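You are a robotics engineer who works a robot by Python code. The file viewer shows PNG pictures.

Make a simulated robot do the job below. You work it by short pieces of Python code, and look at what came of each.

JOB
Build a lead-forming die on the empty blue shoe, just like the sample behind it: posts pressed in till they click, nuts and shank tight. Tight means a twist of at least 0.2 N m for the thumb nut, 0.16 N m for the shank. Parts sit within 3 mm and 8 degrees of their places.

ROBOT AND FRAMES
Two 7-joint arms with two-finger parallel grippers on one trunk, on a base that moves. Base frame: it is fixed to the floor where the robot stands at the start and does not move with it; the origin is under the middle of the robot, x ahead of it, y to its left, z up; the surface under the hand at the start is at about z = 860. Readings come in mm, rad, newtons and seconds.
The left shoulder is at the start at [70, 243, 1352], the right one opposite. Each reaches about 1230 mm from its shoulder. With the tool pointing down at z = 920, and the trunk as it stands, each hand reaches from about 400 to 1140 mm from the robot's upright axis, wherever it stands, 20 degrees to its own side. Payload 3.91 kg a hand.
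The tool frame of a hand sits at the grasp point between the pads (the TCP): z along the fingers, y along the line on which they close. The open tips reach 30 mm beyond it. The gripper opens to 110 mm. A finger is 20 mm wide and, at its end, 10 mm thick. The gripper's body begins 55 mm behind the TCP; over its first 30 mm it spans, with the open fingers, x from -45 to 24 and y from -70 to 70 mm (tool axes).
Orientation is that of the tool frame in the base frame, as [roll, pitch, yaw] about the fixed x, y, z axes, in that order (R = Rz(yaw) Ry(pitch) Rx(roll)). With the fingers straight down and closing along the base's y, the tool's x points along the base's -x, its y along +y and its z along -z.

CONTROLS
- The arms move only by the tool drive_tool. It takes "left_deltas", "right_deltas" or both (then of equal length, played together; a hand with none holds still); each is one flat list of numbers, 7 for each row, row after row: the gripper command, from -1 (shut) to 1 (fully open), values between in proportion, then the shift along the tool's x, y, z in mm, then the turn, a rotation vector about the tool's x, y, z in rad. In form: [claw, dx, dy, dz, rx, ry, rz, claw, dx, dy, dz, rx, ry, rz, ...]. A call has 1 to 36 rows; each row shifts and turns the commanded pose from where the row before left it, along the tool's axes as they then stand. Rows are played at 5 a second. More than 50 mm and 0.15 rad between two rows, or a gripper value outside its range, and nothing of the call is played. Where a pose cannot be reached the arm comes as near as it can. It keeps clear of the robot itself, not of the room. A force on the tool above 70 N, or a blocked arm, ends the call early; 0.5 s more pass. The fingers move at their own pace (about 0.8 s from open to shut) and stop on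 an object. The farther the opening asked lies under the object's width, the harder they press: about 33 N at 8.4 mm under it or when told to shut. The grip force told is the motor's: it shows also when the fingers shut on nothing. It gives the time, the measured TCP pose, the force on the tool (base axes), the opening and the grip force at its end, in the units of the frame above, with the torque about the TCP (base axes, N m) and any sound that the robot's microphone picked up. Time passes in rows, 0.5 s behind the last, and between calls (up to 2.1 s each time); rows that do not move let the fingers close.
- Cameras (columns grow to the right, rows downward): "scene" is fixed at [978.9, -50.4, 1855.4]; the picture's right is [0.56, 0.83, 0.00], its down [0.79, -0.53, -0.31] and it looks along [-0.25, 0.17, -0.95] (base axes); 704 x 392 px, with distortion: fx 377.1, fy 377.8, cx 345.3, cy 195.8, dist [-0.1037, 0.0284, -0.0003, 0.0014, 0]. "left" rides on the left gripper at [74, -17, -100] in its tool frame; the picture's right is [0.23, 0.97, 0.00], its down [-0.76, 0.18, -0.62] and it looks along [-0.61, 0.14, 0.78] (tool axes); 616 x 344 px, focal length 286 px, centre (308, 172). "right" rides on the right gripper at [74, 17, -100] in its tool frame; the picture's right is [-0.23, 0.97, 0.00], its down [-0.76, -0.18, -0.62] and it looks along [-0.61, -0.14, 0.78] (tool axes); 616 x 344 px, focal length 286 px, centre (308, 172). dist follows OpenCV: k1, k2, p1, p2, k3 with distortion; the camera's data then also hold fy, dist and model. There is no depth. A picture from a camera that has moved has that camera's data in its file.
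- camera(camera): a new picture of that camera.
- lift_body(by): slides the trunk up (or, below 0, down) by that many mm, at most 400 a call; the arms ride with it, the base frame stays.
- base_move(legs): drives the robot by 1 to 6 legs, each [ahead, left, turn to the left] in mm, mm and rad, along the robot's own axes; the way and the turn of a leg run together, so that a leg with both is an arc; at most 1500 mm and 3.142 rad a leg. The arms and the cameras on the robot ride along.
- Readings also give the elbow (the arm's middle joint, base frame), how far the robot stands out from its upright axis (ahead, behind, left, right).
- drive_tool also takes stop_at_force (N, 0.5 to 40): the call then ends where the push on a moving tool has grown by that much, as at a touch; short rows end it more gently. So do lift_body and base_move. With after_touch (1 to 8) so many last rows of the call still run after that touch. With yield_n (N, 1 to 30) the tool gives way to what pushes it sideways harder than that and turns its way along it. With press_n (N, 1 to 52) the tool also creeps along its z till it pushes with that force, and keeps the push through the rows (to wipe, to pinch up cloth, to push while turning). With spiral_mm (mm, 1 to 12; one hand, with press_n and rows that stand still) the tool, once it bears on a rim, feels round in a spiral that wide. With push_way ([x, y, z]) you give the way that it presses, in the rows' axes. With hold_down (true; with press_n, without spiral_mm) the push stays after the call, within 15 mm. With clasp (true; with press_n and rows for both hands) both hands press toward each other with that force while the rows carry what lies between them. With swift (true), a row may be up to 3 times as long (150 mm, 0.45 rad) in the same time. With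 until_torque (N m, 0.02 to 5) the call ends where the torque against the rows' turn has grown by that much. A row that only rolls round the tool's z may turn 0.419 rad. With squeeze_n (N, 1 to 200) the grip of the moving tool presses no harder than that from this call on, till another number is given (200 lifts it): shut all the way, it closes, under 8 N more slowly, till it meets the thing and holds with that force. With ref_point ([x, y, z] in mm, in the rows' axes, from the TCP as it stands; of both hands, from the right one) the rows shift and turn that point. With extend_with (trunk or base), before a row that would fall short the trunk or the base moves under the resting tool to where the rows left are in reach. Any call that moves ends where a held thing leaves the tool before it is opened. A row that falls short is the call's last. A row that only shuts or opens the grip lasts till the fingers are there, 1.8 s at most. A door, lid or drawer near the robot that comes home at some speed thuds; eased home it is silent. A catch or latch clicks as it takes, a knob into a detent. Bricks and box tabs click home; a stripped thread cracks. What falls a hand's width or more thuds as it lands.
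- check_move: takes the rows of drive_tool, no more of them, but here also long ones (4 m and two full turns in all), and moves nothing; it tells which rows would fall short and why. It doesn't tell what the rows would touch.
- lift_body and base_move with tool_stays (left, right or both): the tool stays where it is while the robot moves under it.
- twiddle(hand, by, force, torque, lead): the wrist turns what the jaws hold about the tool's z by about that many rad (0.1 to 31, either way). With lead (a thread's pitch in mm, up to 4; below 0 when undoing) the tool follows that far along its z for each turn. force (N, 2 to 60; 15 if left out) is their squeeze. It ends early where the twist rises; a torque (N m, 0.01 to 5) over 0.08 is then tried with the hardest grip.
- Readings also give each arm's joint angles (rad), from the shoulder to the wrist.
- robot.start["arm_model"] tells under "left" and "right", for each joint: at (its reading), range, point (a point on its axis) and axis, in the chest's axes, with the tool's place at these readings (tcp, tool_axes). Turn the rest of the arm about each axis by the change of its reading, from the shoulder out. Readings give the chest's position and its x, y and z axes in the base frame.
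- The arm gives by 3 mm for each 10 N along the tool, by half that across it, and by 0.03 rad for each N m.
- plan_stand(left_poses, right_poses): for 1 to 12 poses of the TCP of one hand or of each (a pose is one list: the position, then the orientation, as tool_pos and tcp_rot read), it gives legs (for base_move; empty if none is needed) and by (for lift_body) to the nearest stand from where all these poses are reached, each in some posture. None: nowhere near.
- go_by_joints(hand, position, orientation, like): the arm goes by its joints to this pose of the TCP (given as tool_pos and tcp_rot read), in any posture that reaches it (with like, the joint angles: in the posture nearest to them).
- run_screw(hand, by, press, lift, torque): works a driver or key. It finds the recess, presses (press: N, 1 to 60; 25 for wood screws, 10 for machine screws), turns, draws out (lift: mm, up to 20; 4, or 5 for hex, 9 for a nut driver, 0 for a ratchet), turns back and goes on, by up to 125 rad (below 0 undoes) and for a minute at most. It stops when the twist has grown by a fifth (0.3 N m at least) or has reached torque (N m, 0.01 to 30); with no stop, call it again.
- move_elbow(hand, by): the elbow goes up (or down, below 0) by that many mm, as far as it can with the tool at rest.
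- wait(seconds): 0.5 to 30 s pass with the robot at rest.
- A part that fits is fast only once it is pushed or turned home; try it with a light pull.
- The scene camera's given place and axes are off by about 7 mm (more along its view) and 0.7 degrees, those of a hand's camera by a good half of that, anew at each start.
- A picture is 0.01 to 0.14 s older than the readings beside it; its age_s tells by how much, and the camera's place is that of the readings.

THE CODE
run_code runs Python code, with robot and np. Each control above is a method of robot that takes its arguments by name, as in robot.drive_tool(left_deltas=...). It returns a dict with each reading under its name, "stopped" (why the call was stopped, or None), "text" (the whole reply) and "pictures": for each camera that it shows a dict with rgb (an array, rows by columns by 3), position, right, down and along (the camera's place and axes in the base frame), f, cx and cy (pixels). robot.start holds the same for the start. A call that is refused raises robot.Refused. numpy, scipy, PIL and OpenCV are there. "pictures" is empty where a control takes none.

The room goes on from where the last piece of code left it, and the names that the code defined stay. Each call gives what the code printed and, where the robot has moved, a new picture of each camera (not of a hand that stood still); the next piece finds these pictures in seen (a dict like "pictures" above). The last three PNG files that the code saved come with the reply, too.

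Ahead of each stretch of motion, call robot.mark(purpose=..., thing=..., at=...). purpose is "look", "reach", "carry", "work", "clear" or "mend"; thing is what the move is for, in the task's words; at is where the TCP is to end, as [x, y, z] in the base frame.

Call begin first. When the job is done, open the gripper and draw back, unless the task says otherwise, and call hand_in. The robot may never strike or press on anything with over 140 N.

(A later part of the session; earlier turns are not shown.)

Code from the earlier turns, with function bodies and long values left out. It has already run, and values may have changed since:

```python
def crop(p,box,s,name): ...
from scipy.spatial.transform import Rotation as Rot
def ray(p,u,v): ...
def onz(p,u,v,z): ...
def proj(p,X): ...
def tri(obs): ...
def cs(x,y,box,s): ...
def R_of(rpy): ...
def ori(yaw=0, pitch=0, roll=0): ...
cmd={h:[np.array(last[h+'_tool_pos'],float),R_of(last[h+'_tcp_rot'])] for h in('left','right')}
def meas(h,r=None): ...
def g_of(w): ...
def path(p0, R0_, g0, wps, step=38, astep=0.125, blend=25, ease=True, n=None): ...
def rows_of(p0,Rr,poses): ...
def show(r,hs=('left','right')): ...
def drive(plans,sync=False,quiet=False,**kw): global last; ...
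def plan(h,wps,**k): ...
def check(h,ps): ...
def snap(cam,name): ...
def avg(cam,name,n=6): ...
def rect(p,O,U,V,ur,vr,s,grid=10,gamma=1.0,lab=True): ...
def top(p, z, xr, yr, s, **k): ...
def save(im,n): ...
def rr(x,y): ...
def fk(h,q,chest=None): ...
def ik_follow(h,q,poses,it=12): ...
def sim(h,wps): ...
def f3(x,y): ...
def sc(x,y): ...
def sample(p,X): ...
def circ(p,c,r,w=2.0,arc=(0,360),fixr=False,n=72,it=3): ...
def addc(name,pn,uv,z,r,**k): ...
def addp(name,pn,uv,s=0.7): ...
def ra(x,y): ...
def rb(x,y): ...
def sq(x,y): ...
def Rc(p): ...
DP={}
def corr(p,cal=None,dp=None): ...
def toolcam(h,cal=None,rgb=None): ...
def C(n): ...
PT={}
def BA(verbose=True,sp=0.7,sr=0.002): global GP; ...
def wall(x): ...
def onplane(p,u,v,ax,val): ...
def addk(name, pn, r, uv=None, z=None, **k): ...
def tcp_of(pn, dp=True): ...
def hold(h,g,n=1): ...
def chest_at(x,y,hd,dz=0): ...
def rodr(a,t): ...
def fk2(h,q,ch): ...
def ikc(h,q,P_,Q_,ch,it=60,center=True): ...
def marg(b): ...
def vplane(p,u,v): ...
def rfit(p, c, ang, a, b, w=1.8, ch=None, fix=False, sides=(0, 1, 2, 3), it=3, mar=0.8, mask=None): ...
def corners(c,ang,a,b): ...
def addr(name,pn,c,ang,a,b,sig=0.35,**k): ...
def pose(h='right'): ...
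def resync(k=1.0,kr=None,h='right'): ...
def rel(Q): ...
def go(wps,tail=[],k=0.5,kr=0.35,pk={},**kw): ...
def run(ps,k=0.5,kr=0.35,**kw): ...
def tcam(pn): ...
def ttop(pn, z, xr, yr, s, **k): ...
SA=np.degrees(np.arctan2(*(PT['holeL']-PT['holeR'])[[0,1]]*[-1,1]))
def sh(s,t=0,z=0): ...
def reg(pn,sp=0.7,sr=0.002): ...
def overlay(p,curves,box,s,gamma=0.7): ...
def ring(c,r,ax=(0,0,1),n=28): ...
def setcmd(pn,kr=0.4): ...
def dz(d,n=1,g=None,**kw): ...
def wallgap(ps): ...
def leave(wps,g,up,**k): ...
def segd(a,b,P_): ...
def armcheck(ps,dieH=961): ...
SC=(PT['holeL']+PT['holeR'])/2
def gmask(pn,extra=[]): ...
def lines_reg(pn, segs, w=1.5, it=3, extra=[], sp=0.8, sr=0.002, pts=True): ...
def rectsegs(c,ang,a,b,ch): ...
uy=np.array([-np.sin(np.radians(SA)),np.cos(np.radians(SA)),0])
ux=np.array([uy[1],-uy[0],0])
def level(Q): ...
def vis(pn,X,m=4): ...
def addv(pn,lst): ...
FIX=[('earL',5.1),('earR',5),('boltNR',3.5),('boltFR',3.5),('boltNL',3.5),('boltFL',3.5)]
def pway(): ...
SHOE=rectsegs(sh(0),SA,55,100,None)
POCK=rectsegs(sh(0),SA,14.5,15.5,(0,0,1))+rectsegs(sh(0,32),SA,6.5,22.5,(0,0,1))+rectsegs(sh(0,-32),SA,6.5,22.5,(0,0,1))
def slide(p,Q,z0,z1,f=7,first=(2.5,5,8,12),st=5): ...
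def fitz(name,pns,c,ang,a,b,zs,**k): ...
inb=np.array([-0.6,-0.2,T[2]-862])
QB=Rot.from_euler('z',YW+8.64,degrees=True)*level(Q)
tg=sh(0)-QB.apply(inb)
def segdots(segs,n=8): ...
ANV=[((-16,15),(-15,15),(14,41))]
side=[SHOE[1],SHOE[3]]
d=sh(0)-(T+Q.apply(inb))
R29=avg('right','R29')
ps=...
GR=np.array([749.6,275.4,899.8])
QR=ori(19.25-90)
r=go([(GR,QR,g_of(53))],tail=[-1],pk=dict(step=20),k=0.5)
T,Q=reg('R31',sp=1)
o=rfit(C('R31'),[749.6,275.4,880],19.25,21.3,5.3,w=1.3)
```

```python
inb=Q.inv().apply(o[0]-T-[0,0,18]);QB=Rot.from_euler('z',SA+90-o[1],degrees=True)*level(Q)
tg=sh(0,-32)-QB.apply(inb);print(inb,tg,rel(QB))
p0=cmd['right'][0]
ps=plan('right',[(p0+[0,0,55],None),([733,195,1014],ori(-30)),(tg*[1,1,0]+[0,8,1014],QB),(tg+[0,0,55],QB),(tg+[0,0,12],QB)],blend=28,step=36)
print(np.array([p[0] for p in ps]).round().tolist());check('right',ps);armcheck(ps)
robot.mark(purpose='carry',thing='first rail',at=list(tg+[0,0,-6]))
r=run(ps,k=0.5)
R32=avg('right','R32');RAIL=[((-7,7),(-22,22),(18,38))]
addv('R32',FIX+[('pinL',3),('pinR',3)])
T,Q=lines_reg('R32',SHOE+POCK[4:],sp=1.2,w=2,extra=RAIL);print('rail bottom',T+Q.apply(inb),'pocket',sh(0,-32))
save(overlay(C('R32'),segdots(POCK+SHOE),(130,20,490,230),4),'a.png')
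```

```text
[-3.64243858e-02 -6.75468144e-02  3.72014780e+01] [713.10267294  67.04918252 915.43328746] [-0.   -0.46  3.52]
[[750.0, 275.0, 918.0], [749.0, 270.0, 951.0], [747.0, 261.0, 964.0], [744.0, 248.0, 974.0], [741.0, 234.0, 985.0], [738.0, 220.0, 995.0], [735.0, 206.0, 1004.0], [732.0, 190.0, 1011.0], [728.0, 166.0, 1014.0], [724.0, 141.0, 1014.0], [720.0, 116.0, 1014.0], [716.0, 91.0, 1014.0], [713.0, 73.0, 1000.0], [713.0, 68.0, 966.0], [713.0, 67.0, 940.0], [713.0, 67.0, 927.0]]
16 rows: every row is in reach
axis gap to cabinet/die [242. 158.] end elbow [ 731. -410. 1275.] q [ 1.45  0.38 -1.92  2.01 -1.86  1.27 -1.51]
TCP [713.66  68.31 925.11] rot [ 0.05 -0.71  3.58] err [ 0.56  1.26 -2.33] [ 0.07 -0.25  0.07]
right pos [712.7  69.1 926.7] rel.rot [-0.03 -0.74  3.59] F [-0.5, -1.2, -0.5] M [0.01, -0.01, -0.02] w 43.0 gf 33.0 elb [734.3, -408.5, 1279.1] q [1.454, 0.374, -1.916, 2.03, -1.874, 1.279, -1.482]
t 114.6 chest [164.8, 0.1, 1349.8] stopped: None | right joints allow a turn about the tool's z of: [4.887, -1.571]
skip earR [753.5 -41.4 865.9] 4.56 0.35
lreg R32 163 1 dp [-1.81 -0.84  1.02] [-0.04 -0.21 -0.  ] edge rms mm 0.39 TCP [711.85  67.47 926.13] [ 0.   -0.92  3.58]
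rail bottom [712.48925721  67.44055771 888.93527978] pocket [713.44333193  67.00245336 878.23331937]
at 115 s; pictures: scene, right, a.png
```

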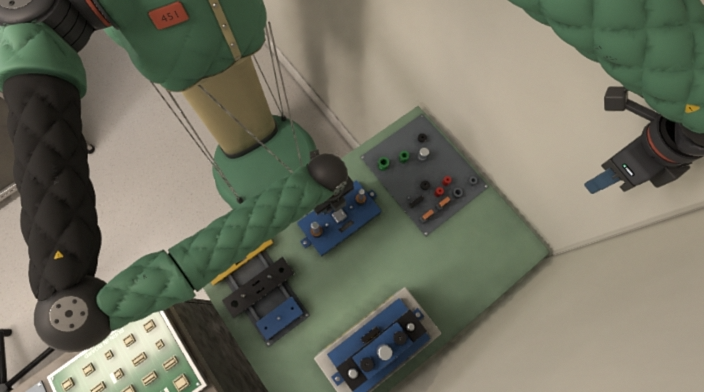

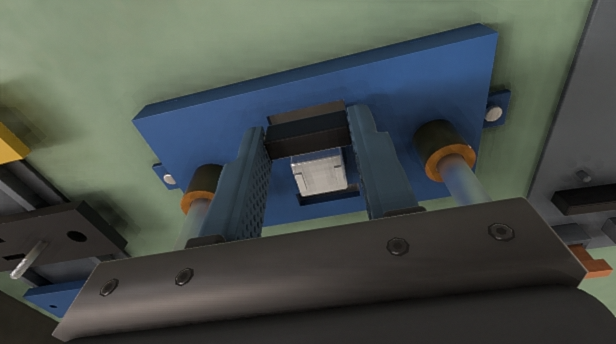

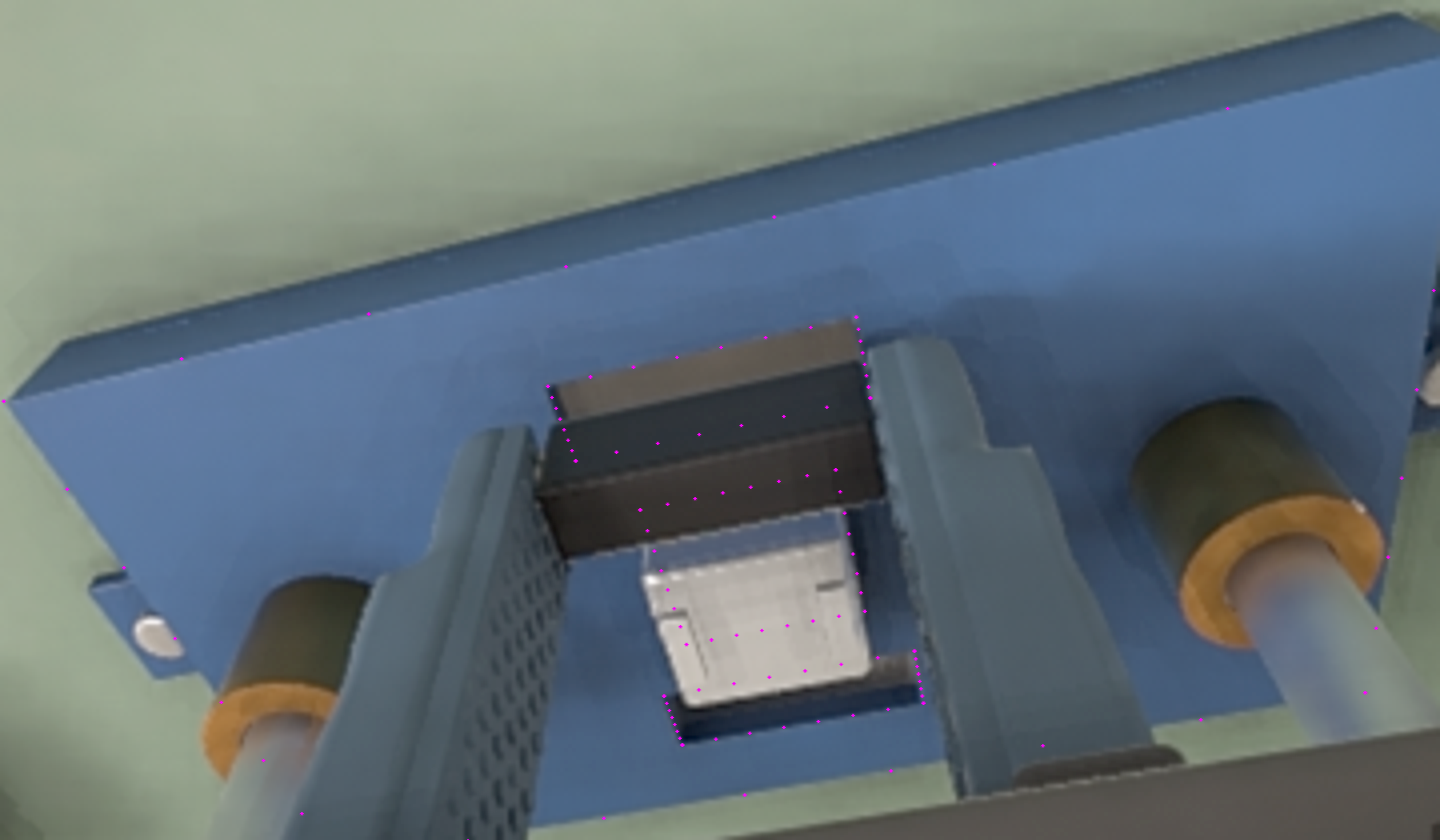

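```python
def insert(T,d,zrim,depth,f=6,sp=2.5,pn_=6):
    # lower from T (shifted by d) to depth below the rim height of the TCP; feel round if it stops on the rim
    cmd['right'][0]=T.copy();Qc=cmd['right'][1];h=T[2]-zrim
    first=[x for x in (h*0.4,h-3,h-0.5,h+2) if x>1]
    r=slide(T+d*[1,1,0],Qc,T[2],zrim-depth-2.5,f=f,first=sorted(first),st=2.5)
    z=0.5*(pose()[0][2]+r['right_tool_pos'][2]);print('depth',round(zrim-z,1));return r,zrim-z
robot.mark(purpose='work',thing='first rail',at=list(tg+[0,0,-6]))
d=sh(0,-32)-(T+Q.apply(inb))
r,dep=insert(T,d*0.9,tg[2],6)
R33=avg('right','R33');addv('R33',FIX);T,Q=lines_reg('R33',SHOE+POCK[4:8],sp=1.2,w=2,extra=RAIL);print('rail bottom',T+Q.apply(inb),'pocket',sh(0,-32))
crop(R33,(200,50,420,220),5,'a.png')
```

```text
TCP [713.76  66.59 910.02] rot [ 0.01 -0.72  3.55] err [ 1.05 -0.49  3.09] [ 0.   -0.17  0.01]
right pos [712.7  67.1 910.1] rel.rot [-0.03 -0.74  3.59] F [0.8, -0.1, 0.3] M [-0.05, 0.02, 0.03] w 43.0 gf 32.8 elb [731.2, -405.9, 1270.2] q [1.435, 0.372, -1.927, 2.012, -1.894, 1.269, -1.487]
t 116.7 chest [164.9, 0.1, 1349.8] stopped: stopped in row 7 (right hand): the force on the tool changed by as much as was asked; the commanded pose now lies on the row's line, as far along as the tool got | right joints allow a turn about the tool's z of: [4.887, -1.571] / stopped in row 7 (right hand): the force on the tool changed by as much as was asked; the commanded pose now lies on the row's line, as far along as the tool got
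depth 5.4
lreg R33 132 2 dp [-0.66  0.69 -0.1 ] [-0.01 -0.01  0.01] edge rms mm 0.39 TCP [713.11  67.27 909.92] [-0.   -0.72  3.56]
rail bottom [713.61350973  67.23709814 872.72675149] pocket [713.44333193  67.00245336 878.23331937]
at 117 s; pictures: scene, right, a.png
```

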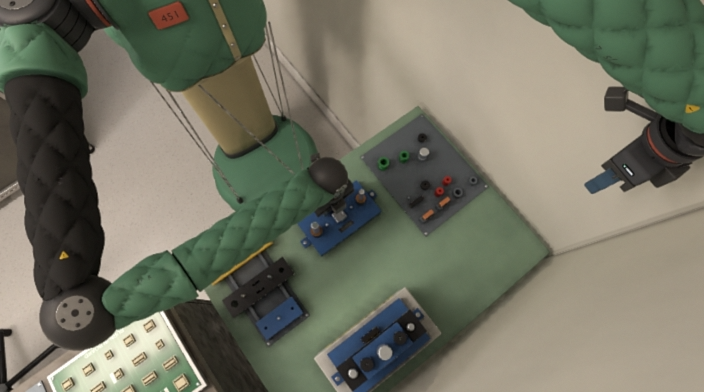

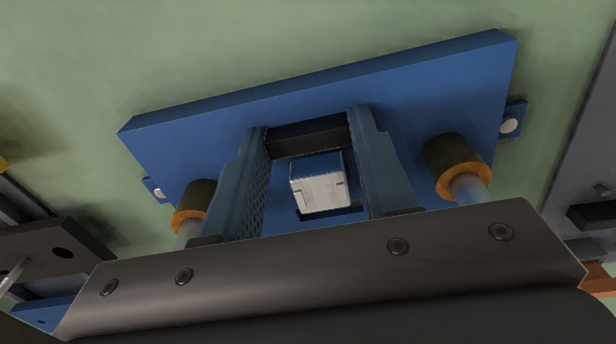

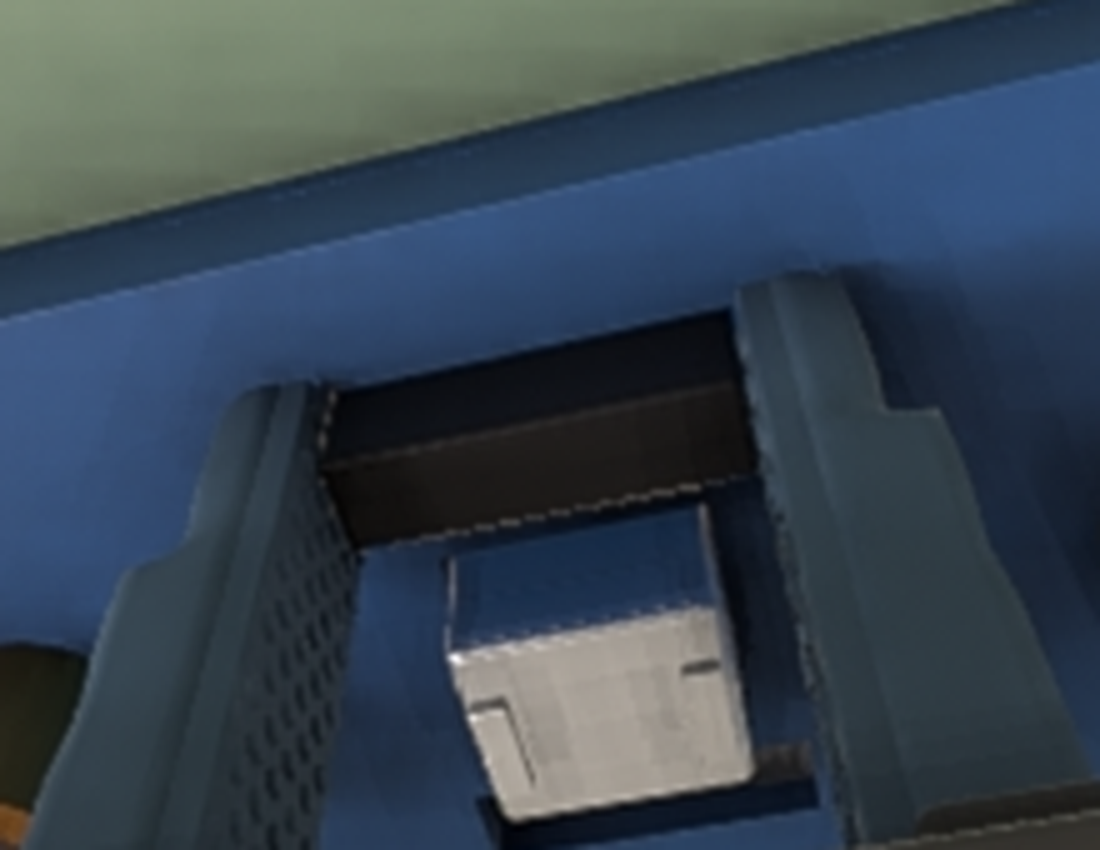

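```python
for pn in('L2','R5','R6','R31'):
    o=rfit(C(pn),[824.2,268,880],91,21.3,5.3,w=1.3,mask=gmask(pn));print(pn,o[0].round(2),np.round(o[1:],2))
GR=np.array([824.2,268,899.8]);QR=ori(1.2)
cmd['right']=[T.copy(),cmd['right'][1]]
o,ps=leave([([775,190,1006],QR,g_of(54)),(GR+[0,0,70],QR,g_of(54)),(GR+[0,0,32],QR,g_of(54))],g_of(53),96,blend=25)
print(np.array([p[0] for p in ps]).round().tolist());check('right',o+ps);armcheck(ps)
robot.mark(purpose='clear',thing='first rail',at=list(cmd['right'][0]+[0,0,96]))
run(o,k=0,kr=0)
robot.mark(purpose='reach',thing='second rail',at=list(GR))
r=run(ps,k=0.5)
R34=avg('right','R34');addv('R34',FIX+[('red1',10.1),('red2',10.1),('nut2',3.1)]);T,Q=reg('R34',sp=1)
o=rfit(C('R34'),[824.2,268,880],91,21.3,5.3,w=1.3,mask=gmask('R34'));print(o)
save(top(C('R34'),880,(790,850),(235,305),12,grid=5,gamma=0.6),'b.png')
```

```text
L2 [824.07 267.67 880.  ] [91.51 21.37  5.41  0.16]
R5 [823.82 267.9  880.  ] [91.2  21.35  5.37  0.21]
R6 [824.01 268.15 880.  ] [91.45 21.29  5.21  0.16]
R31 [823.88 268.14 880.  ] [91.02 21.8   5.46  0.17]
[[713.0, 67.0, 929.0], [713.0, 67.0, 964.0], [715.0, 70.0, 996.0], [725.0, 92.0, 1006.0], [741.0, 123.0, 1006.0], [757.0, 154.0, 1006.0], [773.0, 185.0, 1005.0], [790.0, 213.0, 995.0], [807.0, 240.0, 983.0], [822.0, 264.0, 967.0], [824.0, 268.0, 944.0], [824.0, 268.0, 932.0]]
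13 rows: every row is in reach
axis gap to cabinet/die [245. 164.] end elbow [ 755. -209. 1262.] q [ 1.42  0.01 -1.83  1.47 -1.7   1.3  -1.66]
TCP [713.49  66.27 909.97] rot [ 0.01 -0.68  3.54] err [ 0.38 -1.    0.05] [ 0.    0.04 -0.01]
right pos [712.3  66.8 910.1] rel.rot [-0.03 -0.74  3.59] F [0.3, 0.5, 0.3] M [-0.04, 0.02, 0.0] w 52.7 gf 0.0 elb [728.6, -408.6, 1266.8] q [1.435, 0.372, -1.927, 2.012, -1.894, 1.267, -1.487]
t 117.2 chest [164.6, 0.2, 1349.9] stopped: None | right joints allow a turn about the tool's z of: [4.887, -1.571]
TCP [825.15 267.51 933.15] rot [-0.08  0.29  1.29] err [ 0.95 -0.49  1.35] [-0.08  0.29  0.09]
right pos [824.8 266.5 932.1] rel.rot [-0.15  0.23  1.29] F [-0.5, 0.5, 0.1] M [-0.01, 0.0, 0.0] w 53.1 gf 0.1 elb [753.2, -215.3, 1262.0] q [1.433, 0.014, -1.822, 1.504, -1.702, 1.312, -1.637]
t 120.8 chest [165.5, 1.4, 1346.0] stopped: None | right joints allow a turn about the tool's z of: [4.712, -1.222]
skip boltFR [905.7 241.8 863.2] 4.12 0.47
skip red2 [836.5 335.8 888.8] 10.17 0.31
reg R34 3 dp [-0.12 -0.52 -0.73] [-0.12  0.04  0.  ] rms 0.12 TCP [825.03 266.99 932.41] [-0.2   0.33  1.29]
(array([823.847152  , 268.05966424, 880.        ]), np.float64(91.31190556653861), np.float64(21.43295041734177), np.float64(5.452127310403072), 0.14421636319888606)
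at 121 s; pictures: scene, right, b.png
```

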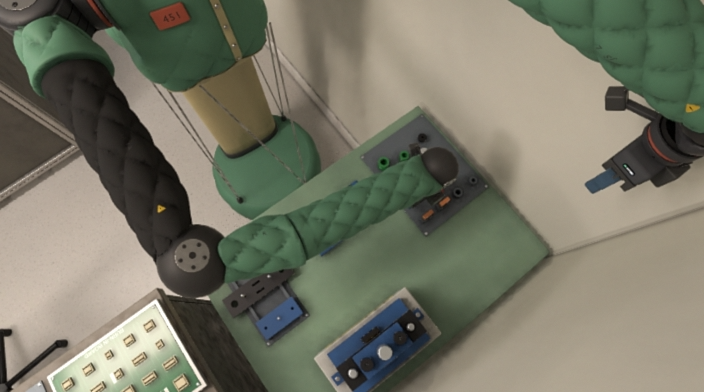

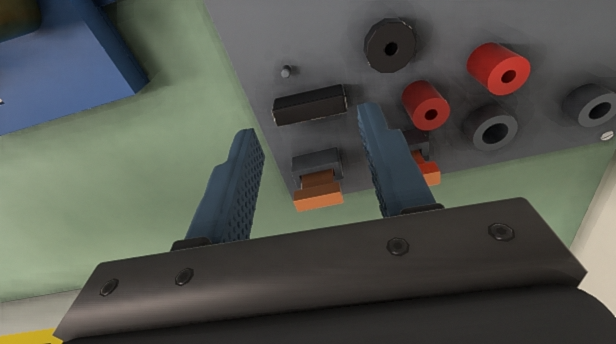

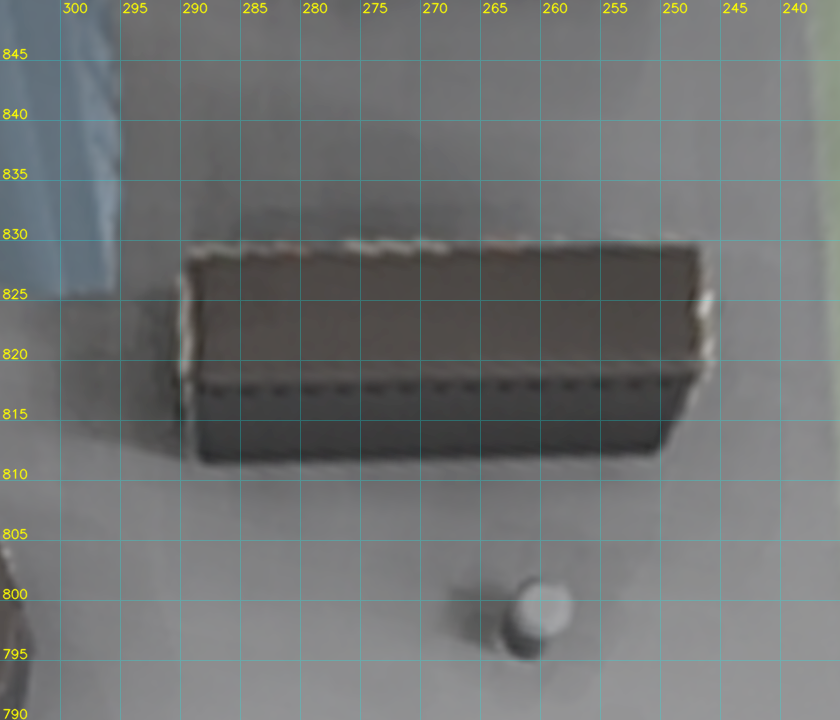

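```python
cmd['right'][0]=0.3*cmd['right'][0]+0.7*T
GR=np.array([823.9,268.05,899.9]);QR=ori(1.3)
r=go([(GR,QR,g_of(52))],tail=[-1],pk=dict(step=20),k=0.5)
R35=avg('right','R35');addv('R35',FIX+[('red1',10.1),('nut2',3.1)]);T,Q=reg('R35',sp=1)
o=rfit(C('R35'),[823.9,268.05,880],91.3,21.3,5.4,w=1.3);print(o,Q.inv().apply(o[0]-T))
save(ttop('R35',T[2]-880,(-18,22),(-30,30),14,grid=5,gamma=0.55),'b.png')
assert 41<r['right_width']<45 and o[4]<0.4
inb=Q.inv().apply(o[0]-T-[0,0,18]);QB=Rot.from_euler('z',SA+90-o[1],degrees=True)*level(Q)
tg=sh(0,32)-QB.apply(inb);print(inb,tg,rel(QB))
p0=cmd['right'][0]
ps=plan('right',[(p0+[0,0,55],None),([803,185,1008],QB),(tg*[1,1,0]+[1,6,1008],QB),(tg+[0,0,55],QB),(tg+[0,0,12],QB)],blend=28,step=36)
print(np.array([p[0] for p in ps]).round().tolist());check('right',ps);armcheck(ps)
robot.mark(purpose='carry',thing='second rail',at=list(tg+[0,0,-6]))
r=run(ps,k=0.5)
R36=avg('right','R36')
addv('R36',FIX+[('pinL',3),('pinR',3)])
T,Q=lines_reg('R36',SHOE+POCK[4:8],sp=1.2,w=2.2,extra=RAIL);print('rail bottom',T+Q.apply(inb),'pocket',sh(0,32))
save(overlay(C('R36'),segdots(POCK+SHOE),(130,0,490,210),4),'a.png')
```

```text
TCP [823.87 269.21 900.36] rot [0.04 0.17 1.35] err [-0.03  1.16  0.46] [0.04 0.18 0.05]
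right pos [823.2 267.  901.3] rel.rot [-0.09  0.23  1.29] F [0.0, 0.4, 0.1] M [-0.03, 0.02, -0.04] w 43.3 gf 32.6 elb [751.6, -210.0, 1243.8] q [1.4, 0.003, -1.845, 1.478, -1.73, 1.283, -1.642]
t 123.9 chest [165.5, 1.7, 1346.0] stopped: None | right joints allow a turn about the tool's z of: [5.236, -1.222]
reg R35 2 dp [-0.88 -0.92 -0.07] [-0.   -0.    0.03] rms 0.04 TCP [822.99 268.29 900.29] [0.04 0.17 1.38]
(array([823.15818609, 268.27294841, 880.        ]), np.float64(91.43954958770183), np.float64(21.402608697028754), np.float64(5.39064272730956), 0.17492375116254544) [-0.22895797 -0.03752735 20.2940812 ]
[-0.2835867  -0.05016354 38.29399387] [777.13382526  71.2610153  916.52799754] [0.   0.17 3.72]
[[824.0, 269.0, 918.0], [823.0, 265.0, 948.0], [818.0, 245.0, 970.0], [811.0, 219.0, 987.0], [805.0, 191.0, 1002.0], [797.0, 161.0, 1008.0], [790.0, 129.0, 1008.0], [783.0, 98.0, 1008.0], [778.0, 76.0, 996.0], [777.0, 72.0, 964.0], [777.0, 71.0, 940.0], [777.0, 71.0, 929.0]]
12 rows: every row is in reach
axis gap to cabinet/die [241. 159.] end elbow [ 732. -407. 1274.] q [ 1.45  0.37 -1.88  1.88 -1.79  1.27 -1.65]
TCP [776.46  70.69 925.48] rot [-0.    0.02  3.47] err [-0.67 -0.57 -3.05] [ 0.01 -0.16 -0.25]
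right pos [775.4  71.2 925.7] rel.rot [-0.03  0.06  3.47] F [0.5, -0.6, -0.8] M [-0.01, 0.03, 0.0] w 43.3 gf 32.5 elb [731.9, -406.4, 1276.5] q [1.449, 0.37, -1.88, 1.897, -1.81, 1.279, -1.621]
t 127.5 chest [164.7, 0.5, 1350.3] stopped: None | right joints allow a turn about the tool's z of: [5.061, -1.396]
lreg R36 78 3 dp [-0.63 -0.22  0.6 ] [-0.   -0.05 -0.12] edge rms mm 0.58 TCP [775.83  70.47 926.08] [-0.01 -0.03  3.35]
rail bottom [776.13954111  70.42747309 887.78513132] pocket [777.30409406  71.22182057 878.23331937]
at 128 s; pictures: scene, right, b.png, a.png
```

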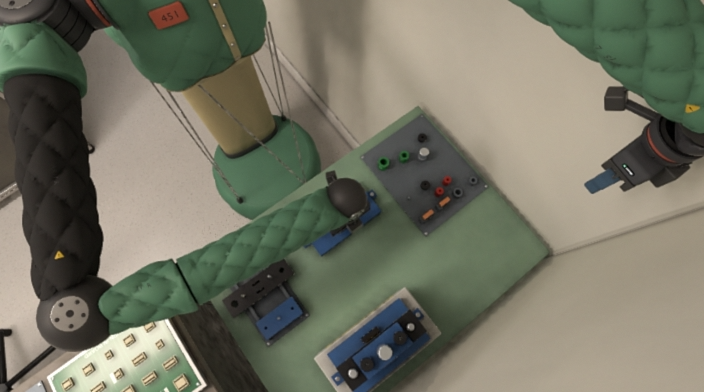

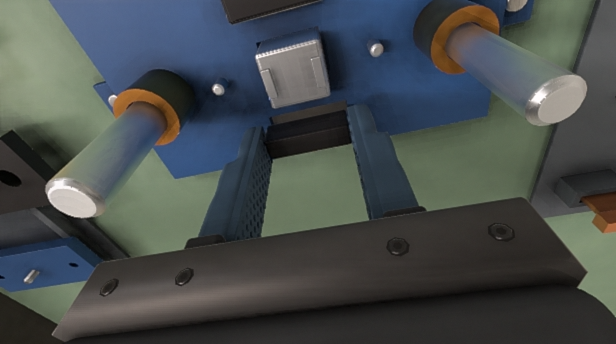

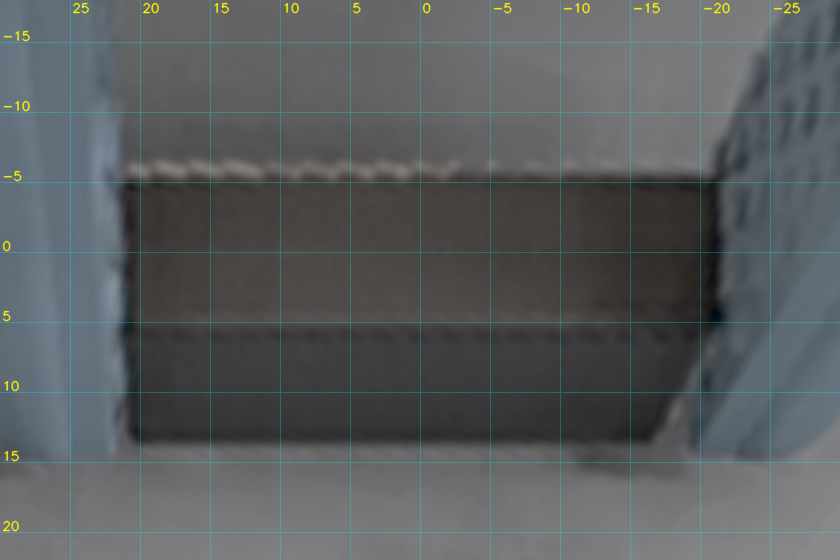

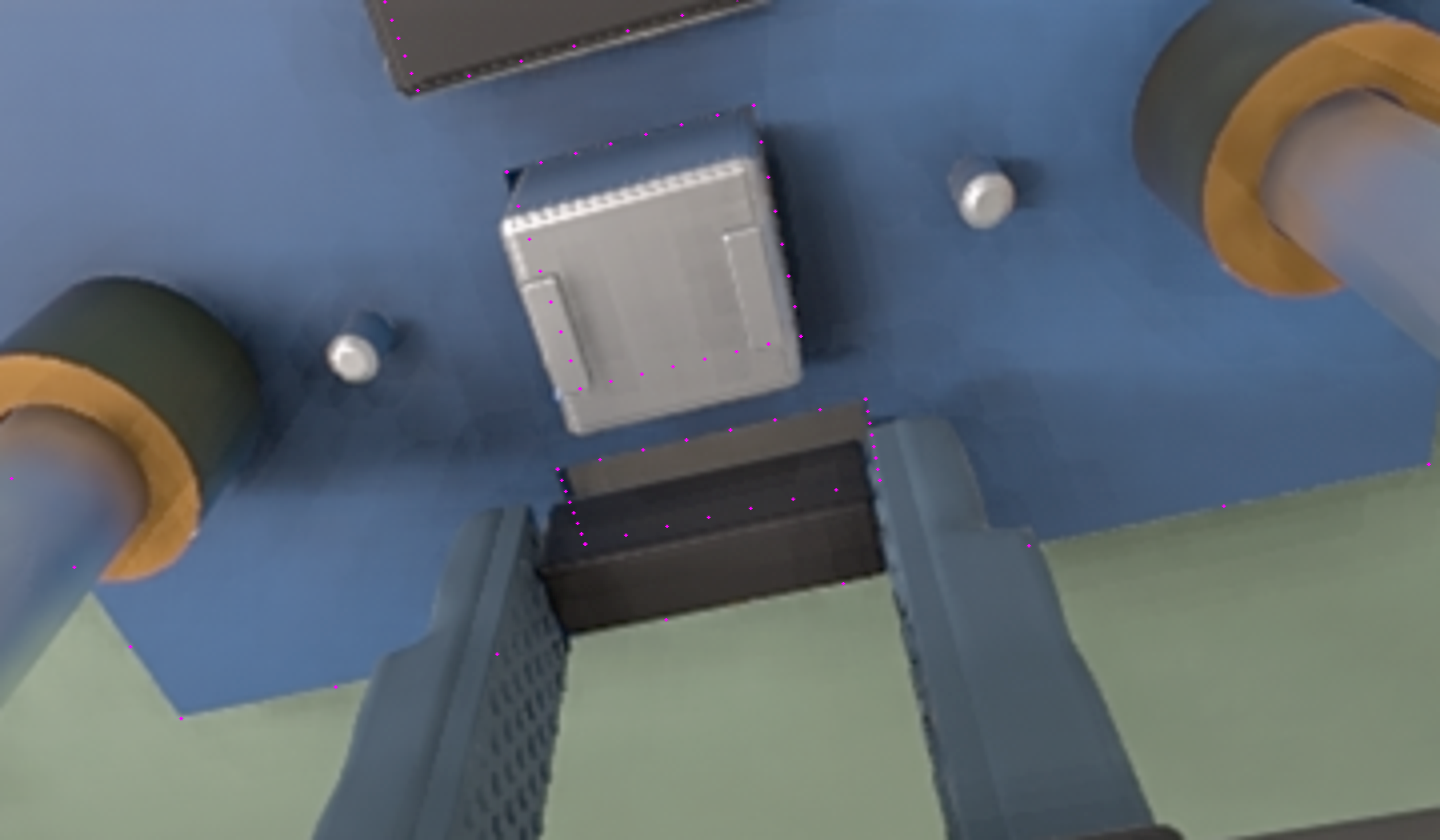

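```python
robot.mark(purpose='work',thing='second rail',at=list(tg+[0,0,-6]))
d=sh(0,32)-(T+Q.apply(inb))
cmd['right'][1]=cmd['right'][1]
r,dep=insert(T,d*0.9,tg[2],6)
R37=avg('right','R37');addv('R37',FIX+[('pinL',3),('pinR',3)]);T,Q=lines_reg('R37',[SHOE[0]],sp=1.2,w=2,extra=RAIL);print('rail bottom',T+Q.apply(inb),'pocket',sh(0,32))
crop(R37,(200,30,420,200),5,'a.png')
```

```text
TCP [777.01  71.12 909.66] rot [0.11 0.16 3.51] err [ 0.14 -0.06  1.64] [ 0.11  0.05 -0.12]
right pos [776.7  71.5 909.6] rel.rot [-0.03  0.06  3.47] F [0.1, 0.4, -0.6] M [0.02, 0.02, 0.0] w 43.3 gf 33.3 elb [730.9, -404.8, 1267.4] q [1.429, 0.365, -1.888, 1.88, -1.827, 1.265, -1.627]
t 129.2 chest [164.7, 0.6, 1350.3] stopped: None | right joints allow a turn about the tool's z of: [5.061, -1.396]
depth 6.9
lreg R37 15 3 dp [ 0.43  0.08 -0.05] [ 0.02  0.01 -0.1 ] edge rms mm 0.82 TCP [777.45  71.19 909.62] [0.13 0.16 3.42]
rail bottom [777.61802304  71.24004355 871.32343132] pocket [777.30409406  71.22182057 878.23331937]
at 129 s; pictures: scene, right, a.png
```

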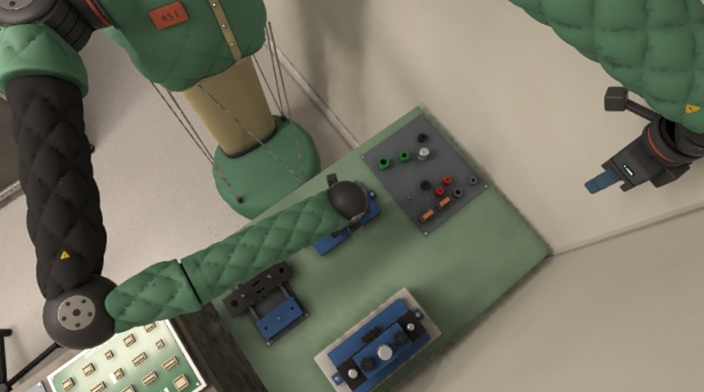

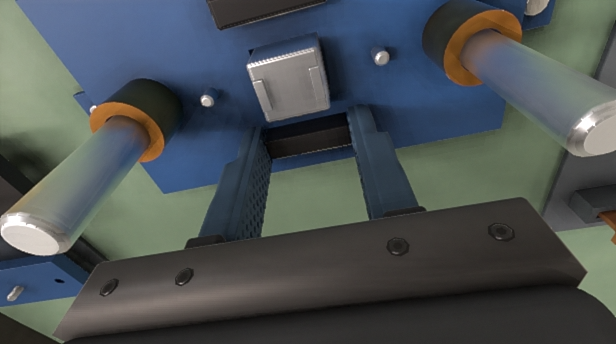

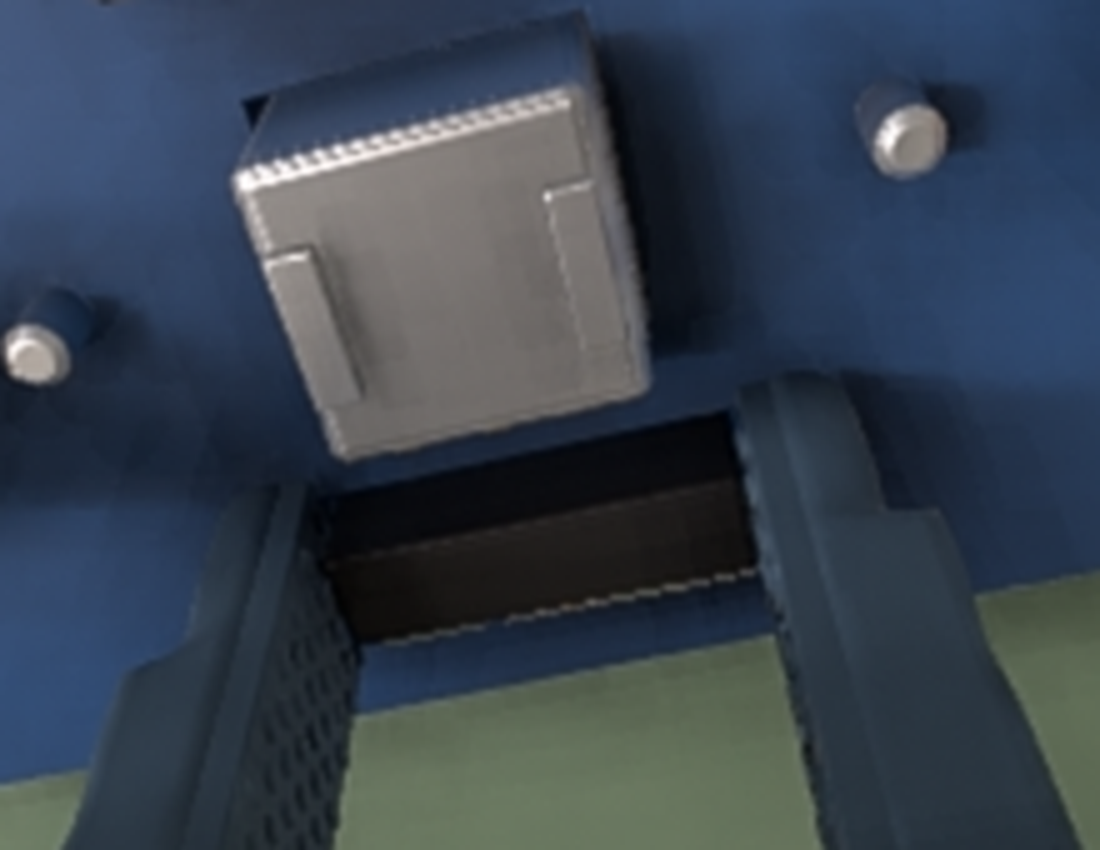

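```python
GS=np.array([836.3,334.9,901.5]);QR=ori(-15);print(PT['red2'],PT['red1'])
cmd['right']=[T.copy(),cmd['right'][1]]
o,ps=leave([([803,200,1004],ori(-6),g_of(36)),(GS+[0,0,70],QR,g_of(29)),(GS+[0,0,32],QR,g_of(29))],g_of(52),94,blend=25)
print(np.array([p[0] for p in ps]).round().tolist());check('right',o+ps);armcheck(ps)
robot.mark(purpose='clear',thing='second rail',at=list(cmd['right'][0]+[0,0,94]))
run(o,k=0,kr=0)
robot.mark(purpose='reach',thing='first red stop',at=list(GS))
r=run(ps,k=0.5)
R38=avg('right','R38');addv('R38',FIX+[('red1',10.1),('red2',10.1),('nut2',3.1)]);T,Q=reg('R38',sp=1)
print(circ(C('R38'),PT['red2'],10.1),circ(C('R38'),PT['red2'],3.2,w=1.3))
crop(R38,(150,0,470,230),3,'a.png')
```

```text
[835.91462326 334.94148046 888.76488641] [821.82843156 372.56415044 888.79661861]
[[777.0, 71.0, 929.0], [777.0, 71.0, 964.0], [778.0, 75.0, 995.0], [783.0, 100.0, 1004.0], [790.0, 135.0, 1004.0], [797.0, 169.0, 1004.0], [804.0, 203.0, 1002.0], [812.0, 236.0, 995.0], [820.0, 269.0, 987.0], [828.0, 302.0, 980.0], [835.0, 330.0, 968.0], [836.0, 335.0, 946.0], [836.0, 335.0, 934.0]]
14 rows: every row is in reach
axis gap to cabinet/die [242. 162.] end elbow [ 743. -146. 1249.] q [ 1.39 -0.12 -1.8   1.3  -1.69  1.33 -1.42]
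TCP [776.92  71.1  909.5 ] rot [0.11 0.21 3.5 ] err [-0.53 -0.09 -0.12] [ 0.11  0.1  -0.13]
right pos [776.6  71.5 909.4] rel.rot [-0.03  0.17  3.47] F [-1.0, 0.0, 0.5] M [-0.03, 0.0, 0.01] w 52.3 gf 0.1 elb [729.2, -400.0, 1264.7] q [1.429, 0.365, -1.888, 1.878, -1.826, 1.265, -1.627]
t 129.9 chest [164.5, 0.5, 1350.3] stopped: None | right joints allow a turn about the tool's z of: [5.061, -1.396]
TCP [837.21 334.8  933.16] rot [ -0.17  -0.08 -14.91] err [ 0.91 -0.1  -0.34] [-0.19 -0.03  0.09]
right pos [836.1 335.7 932.7] rel.rot [ -0.15   0.   -14.99] F [-0.3, -0.6, 0.4] M [0.01, 0.0, -0.02] w 29.0 gf 0.0 elb [746.8, -148.7, 1254.3] q [1.414, -0.113, -1.803, 1.339, -1.689, 1.328, -1.395]
t 133.6 chest [165.0, 3.4, 1346.7] stopped: None | right joints allow a turn about the tool's z of: [4.712, -1.571]
skip red2 [836.6 333.9 888.8] 9.96 0.31
reg R38 3 dp [-0.55  1.03 -0.53] [-0.03  0.02  0.01] rms 0.08 TCP [836.66 335.84 932.62] [ -0.21  -0.07 -14.9 ]
(array([835.83772998, 335.07403532, 888.76488641]), np.float64(9.93596373764594), 0.37862367693464816) (array([835.77452348, 335.01419383, 888.76488641]), np.float64(3.255548949289469), 0.06471956755970157)
at 134 s; pictures: scene, right, a.png
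```

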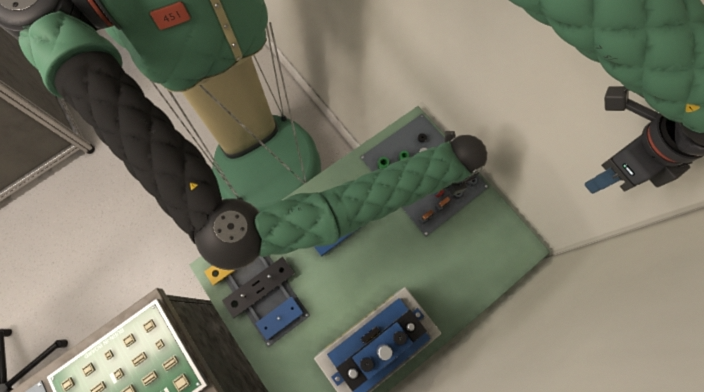

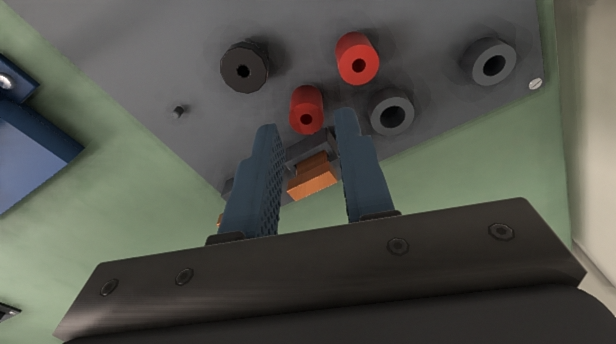

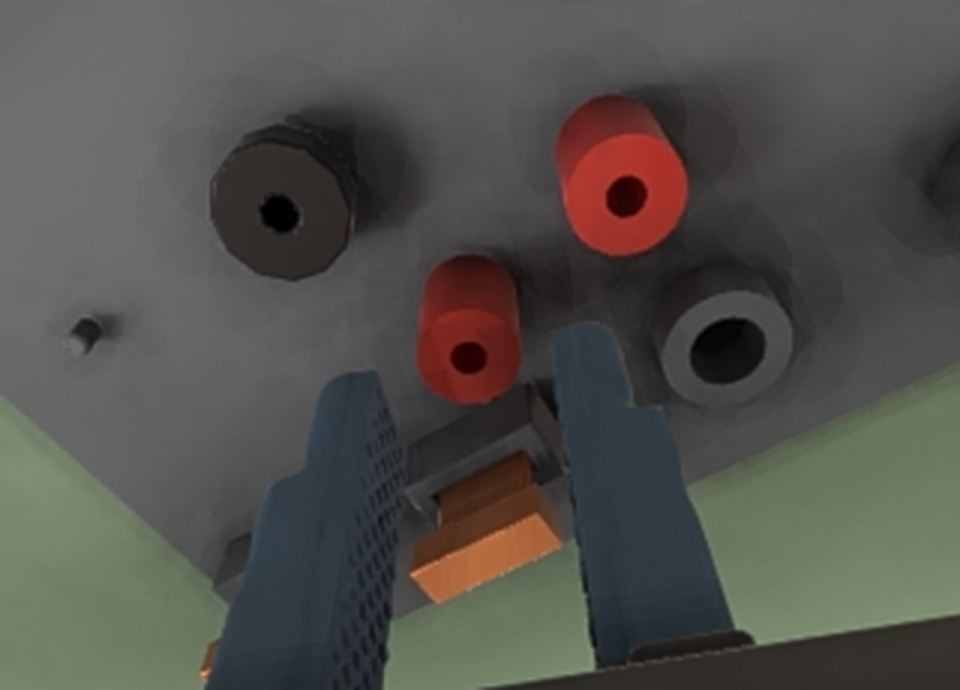

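```python
cmd['right'][0]=0.3*cmd['right'][0]+0.7*T
GS=np.array([835.8,335.0,901.5])
r=go([(GS,QR,g_of(29))],tail=[-1],pk=dict(step=20),k=0.5)
R39=avg('right','R39');addv('R39',FIX+[('red1',10.1),('nut2',3.1)]);T,Q=reg('R39',sp=1)
c,r_,e=circ(C('R39'),PT['red2'],3.25,w=1.5);print(c,r_,e);inh=Q.inv().apply(c-T);print(inh)
assert 16<r['right_width']<21 and e<0.3
inb=Q.inv().apply(c-T-[0,0,26.3]);QB=Rot.from_euler('z',-60,degrees=True)*level(Q)
tg=sh(-40,0,10)-QB.apply(inb);print(inb,tg,rel(QB))
p0=cmd['right'][0]
ps=plan('right',[(p0+[0,0,60],None),([790,190,1014],ori(-50)),(tg*[1,1,0]+[3,12,1014],QB),(tg+[0,0,50],QB),(tg+[0,0,11],QB)],blend=28,step=36)
print(np.array([p[0] for p in ps]).round().tolist());check('right',ps);armcheck(ps)
robot.mark(purpose='carry',thing='first red stop',at=list(tg+[0,0,-10]))
r=run(ps,k=0.5)
R40=avg('right','R40');RED=[((-11,11),(-11,11),(12,41))]
addv('R40',FIX+[('pinL',3)])
T,Q=lines_reg('R40',[SHOE[0],SHOE[2]],sp=1.2,w=2.2,extra=RED);print('bottom',T+Q.apply(inb),'pin',sh(-40,0,10))
save(overlay(C('R40'),segdots(SHOE,30)+[ring(PT['pinR'],3,n=12),ring(PT['pinL'],3,n=12),ring(T+Q.apply(inb),10)],(170,0,450,210),5),'a.png')
```

```text
TCP [835.72 333.78 900.51] rot [ -0.17   0.11 -15.  ] err [-0.08 -1.22 -0.99] [-0.14  0.15 -0.  ]
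right pos [835.3 334.3 900.9] rel.rot [ -0.21   0.06 -14.99] F [1.2, -0.3, 0.8] M [0.0, 0.02, -0.01] w 18.9 gf 33.4 elb [744.1, -144.0, 1237.7] q [1.381, -0.12, -1.827, 1.311, -1.709, 1.3, -1.403]
t 135.1 chest [164.9, 3.7, 1346.7] stopped: None | right joints allow a turn about the tool's z of: [4.538, -1.571]
reg R39 3 dp [-0.1   0.59 -0.37] [-0.11  0.05  0.03] rms 0.11 TCP [835.61 334.37 900.14] [ -0.29   0.13 -14.97]
[835.89249568 334.17333828 888.76488641] 3.3236482932920612 0.07657324262478107
[-0.34936466 -0.06380971 11.37512745]
[-0.41004457  0.06991962 37.67471746] [747.85951289  29.49310125 925.90888262] [ -0.     0.13 -74.97]
[[836.0, 334.0, 920.0], [835.0, 331.0, 952.0], [829.0, 312.0, 969.0], [820.0, 284.0, 980.0], [811.0, 255.0, 990.0], [802.0, 227.0, 1000.0], [793.0, 199.0, 1010.0], [784.0, 168.0, 1014.0], [775.0, 134.0, 1014.0], [767.0, 101.0, 1014.0], [758.0, 68.0, 1014.0], [751.0, 41.0, 1005.0], [748.0, 31.0, 974.0], [748.0, 29.0, 949.0], [748.0, 29.0, 937.0]]
15 rows: every row is in reach
axis gap to cabinet/die [223. 166.] end elbow [ 714. -458. 1264.] q [ 1.42  0.47 -1.85  1.99 -1.84  1.31 -0.26]
TCP [748.62  31.11 938.37] rot [ 1.000e-02  4.100e-01 -7.502e+01] err [0.76 1.62 1.46] [ 0.27  0.06 -0.05]
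right pos [748.4  31.2 938. ] rel.rot [-3.000e-02  4.000e-01 -7.503e+01] F [-0.4, -0.6, -0.3] M [0.02, -0.01, 0.02] w 18.9 gf 32.8 elb [712.2, -452.4, 1264.2] q [1.419, 0.464, -1.841, 2.007, -1.852, 1.319, -0.237]
t 139.2 chest [164.6, -0.3, 1349.4] stopped: None | right joints allow a turn about the tool's z of: [3.665, -2.793]
skip earR [753.3 -42.4 865.9] 4.94 0.58
lreg R40 2 0 dp [ 0.04 -0.94  0.64] [-0.01 -0.    0.  ] edge rms mm 0.11 TCP [748.66  30.17 939.01] [ 1.000e-02  4.000e-01 -7.502e+01]
bottom [748.77130301  30.04874445 901.33558572] pin [748.0108175   29.19916063 888.23331937]
at 139 s; pictures: scene, right, a.png
```

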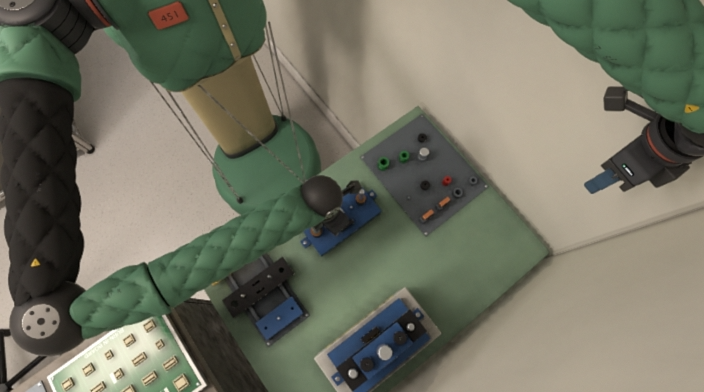

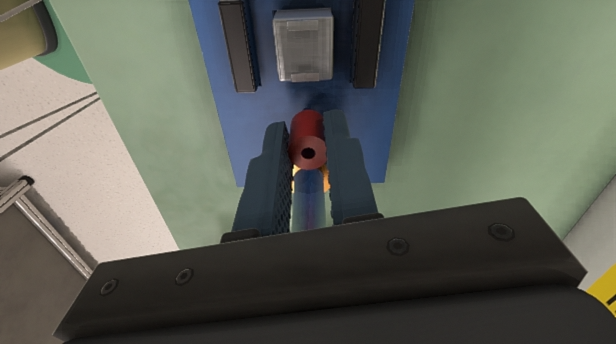

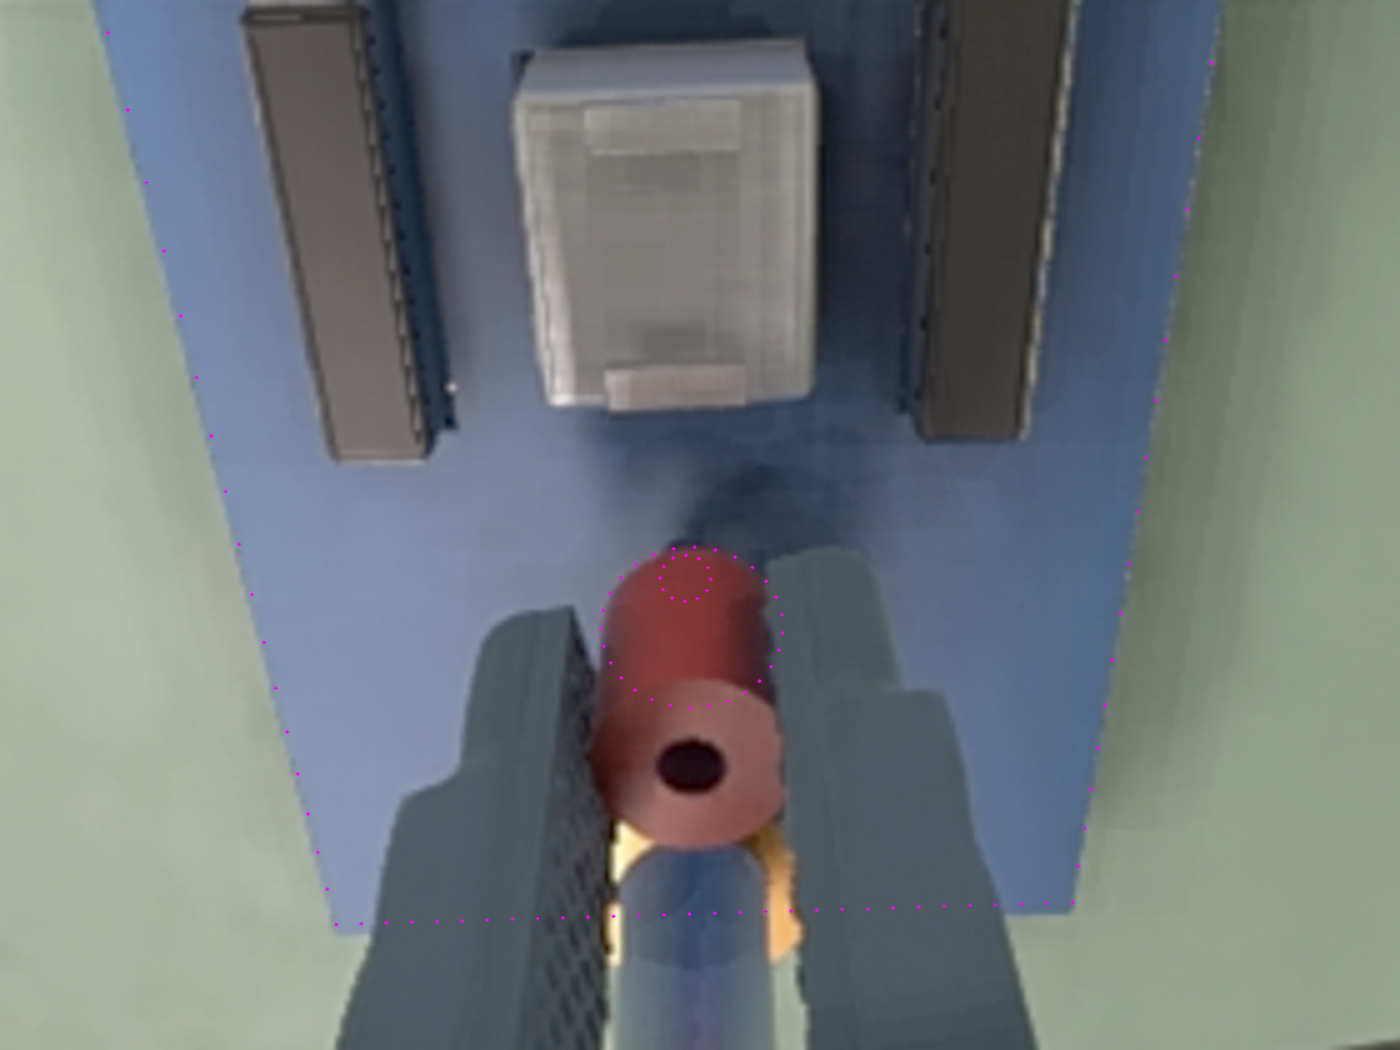

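```python
for n,(s,t) in dict(shoeNL=(100,-55),shoeFL=(100,55),shoeNR=(-100,-55),shoeFR=(-100,55)).items(): PT[n]=sh(s,t)
addp('shoeNR','R40',cs(335,935,(170,0),5),0.4);addp('shoeFR','R40',cs(1073,913,(170,0),5),0.4)
DP['R40']=np.zeros(6);T,Q=lines_reg('R40',SHOE,sp=1.2,w=2.2,extra=RED);print('bottom',T+Q.apply(inb),'pin',sh(-40,0,10))
def shc(X):
    d=np.array(X)-SC;return np.array([d@uy,d@ux,d[2]]).round(2)
DP['R37']=np.zeros(6);lines_reg('R37',[SHOE[3]],sp=1.2,w=2,extra=RAIL)
for pn in('R36','R37','R40'):
    o=rfit(C(pn),sh(0.7,0.3,17.7),SA,13.5,14.4,w=1.3);print(pn,'anvil',shc(o[0]),np.round(o[1:],2))
for z in(11,12,13):
  for t in(-32,32):
    o=rfit(C('R40'),sh(0,t,z),SA,5.3,21.3,w=1.3,sides=(0,2,3));print('rail',shc(o[0]),np.round(o[1:],2))
save(top(C('R40'),SC[2]+12,(700,790),(35,100),11,grid=5,gamma=0.6),'a.png')
```

```text
lreg R40 81 2 dp [ 0.22  0.08 -0.62] [-0.02 -0.01 -0.02] edge rms mm 0.26 TCP [748.85  31.19 937.75] [ 1.000e-02  3.900e-01 -7.504e+01]
bottom [748.96001595  31.06300494 900.07408099] pin [748.0108175   29.19916063 888.23331937]
lreg R37 37 3 dp [ 0.2  -0.04  0.77] [-0.   -0.03 -0.04] edge rms mm 0.13 TCP [777.22  71.08 910.44] [0.11 0.12 3.47]
R36 anvil [ 0.51 -0.21 17.7 ] [ 3.44 13.36 15.07  0.11]
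R37 anvil [ 0.4  -0.02 17.7 ] [ 3.7  13.35 15.19  0.13]
R40 anvil [-0.23  0.73 17.7 ] [ 4.5  13.68 14.41  0.19]
rail [ -0.48 -32.63  11.  ] [ 3.89  5.11 21.32  0.14]
rail [-1.13 31.98 11.  ] [ 3.07  5.76 21.35  0.18]
rail [ -0.08 -32.4   12.  ] [ 3.87  5.06 21.3   0.14]
rail [-0.74 31.89 12.  ] [ 2.91  5.63 21.33  0.21]
rail [  0.32 -32.15  13.  ] [ 3.84  5.03 21.29  0.15]
rail [-0.34 31.77 13.  ] [ 2.78  5.52 21.31  0.26]
at 139 s; pictures: a.png
```

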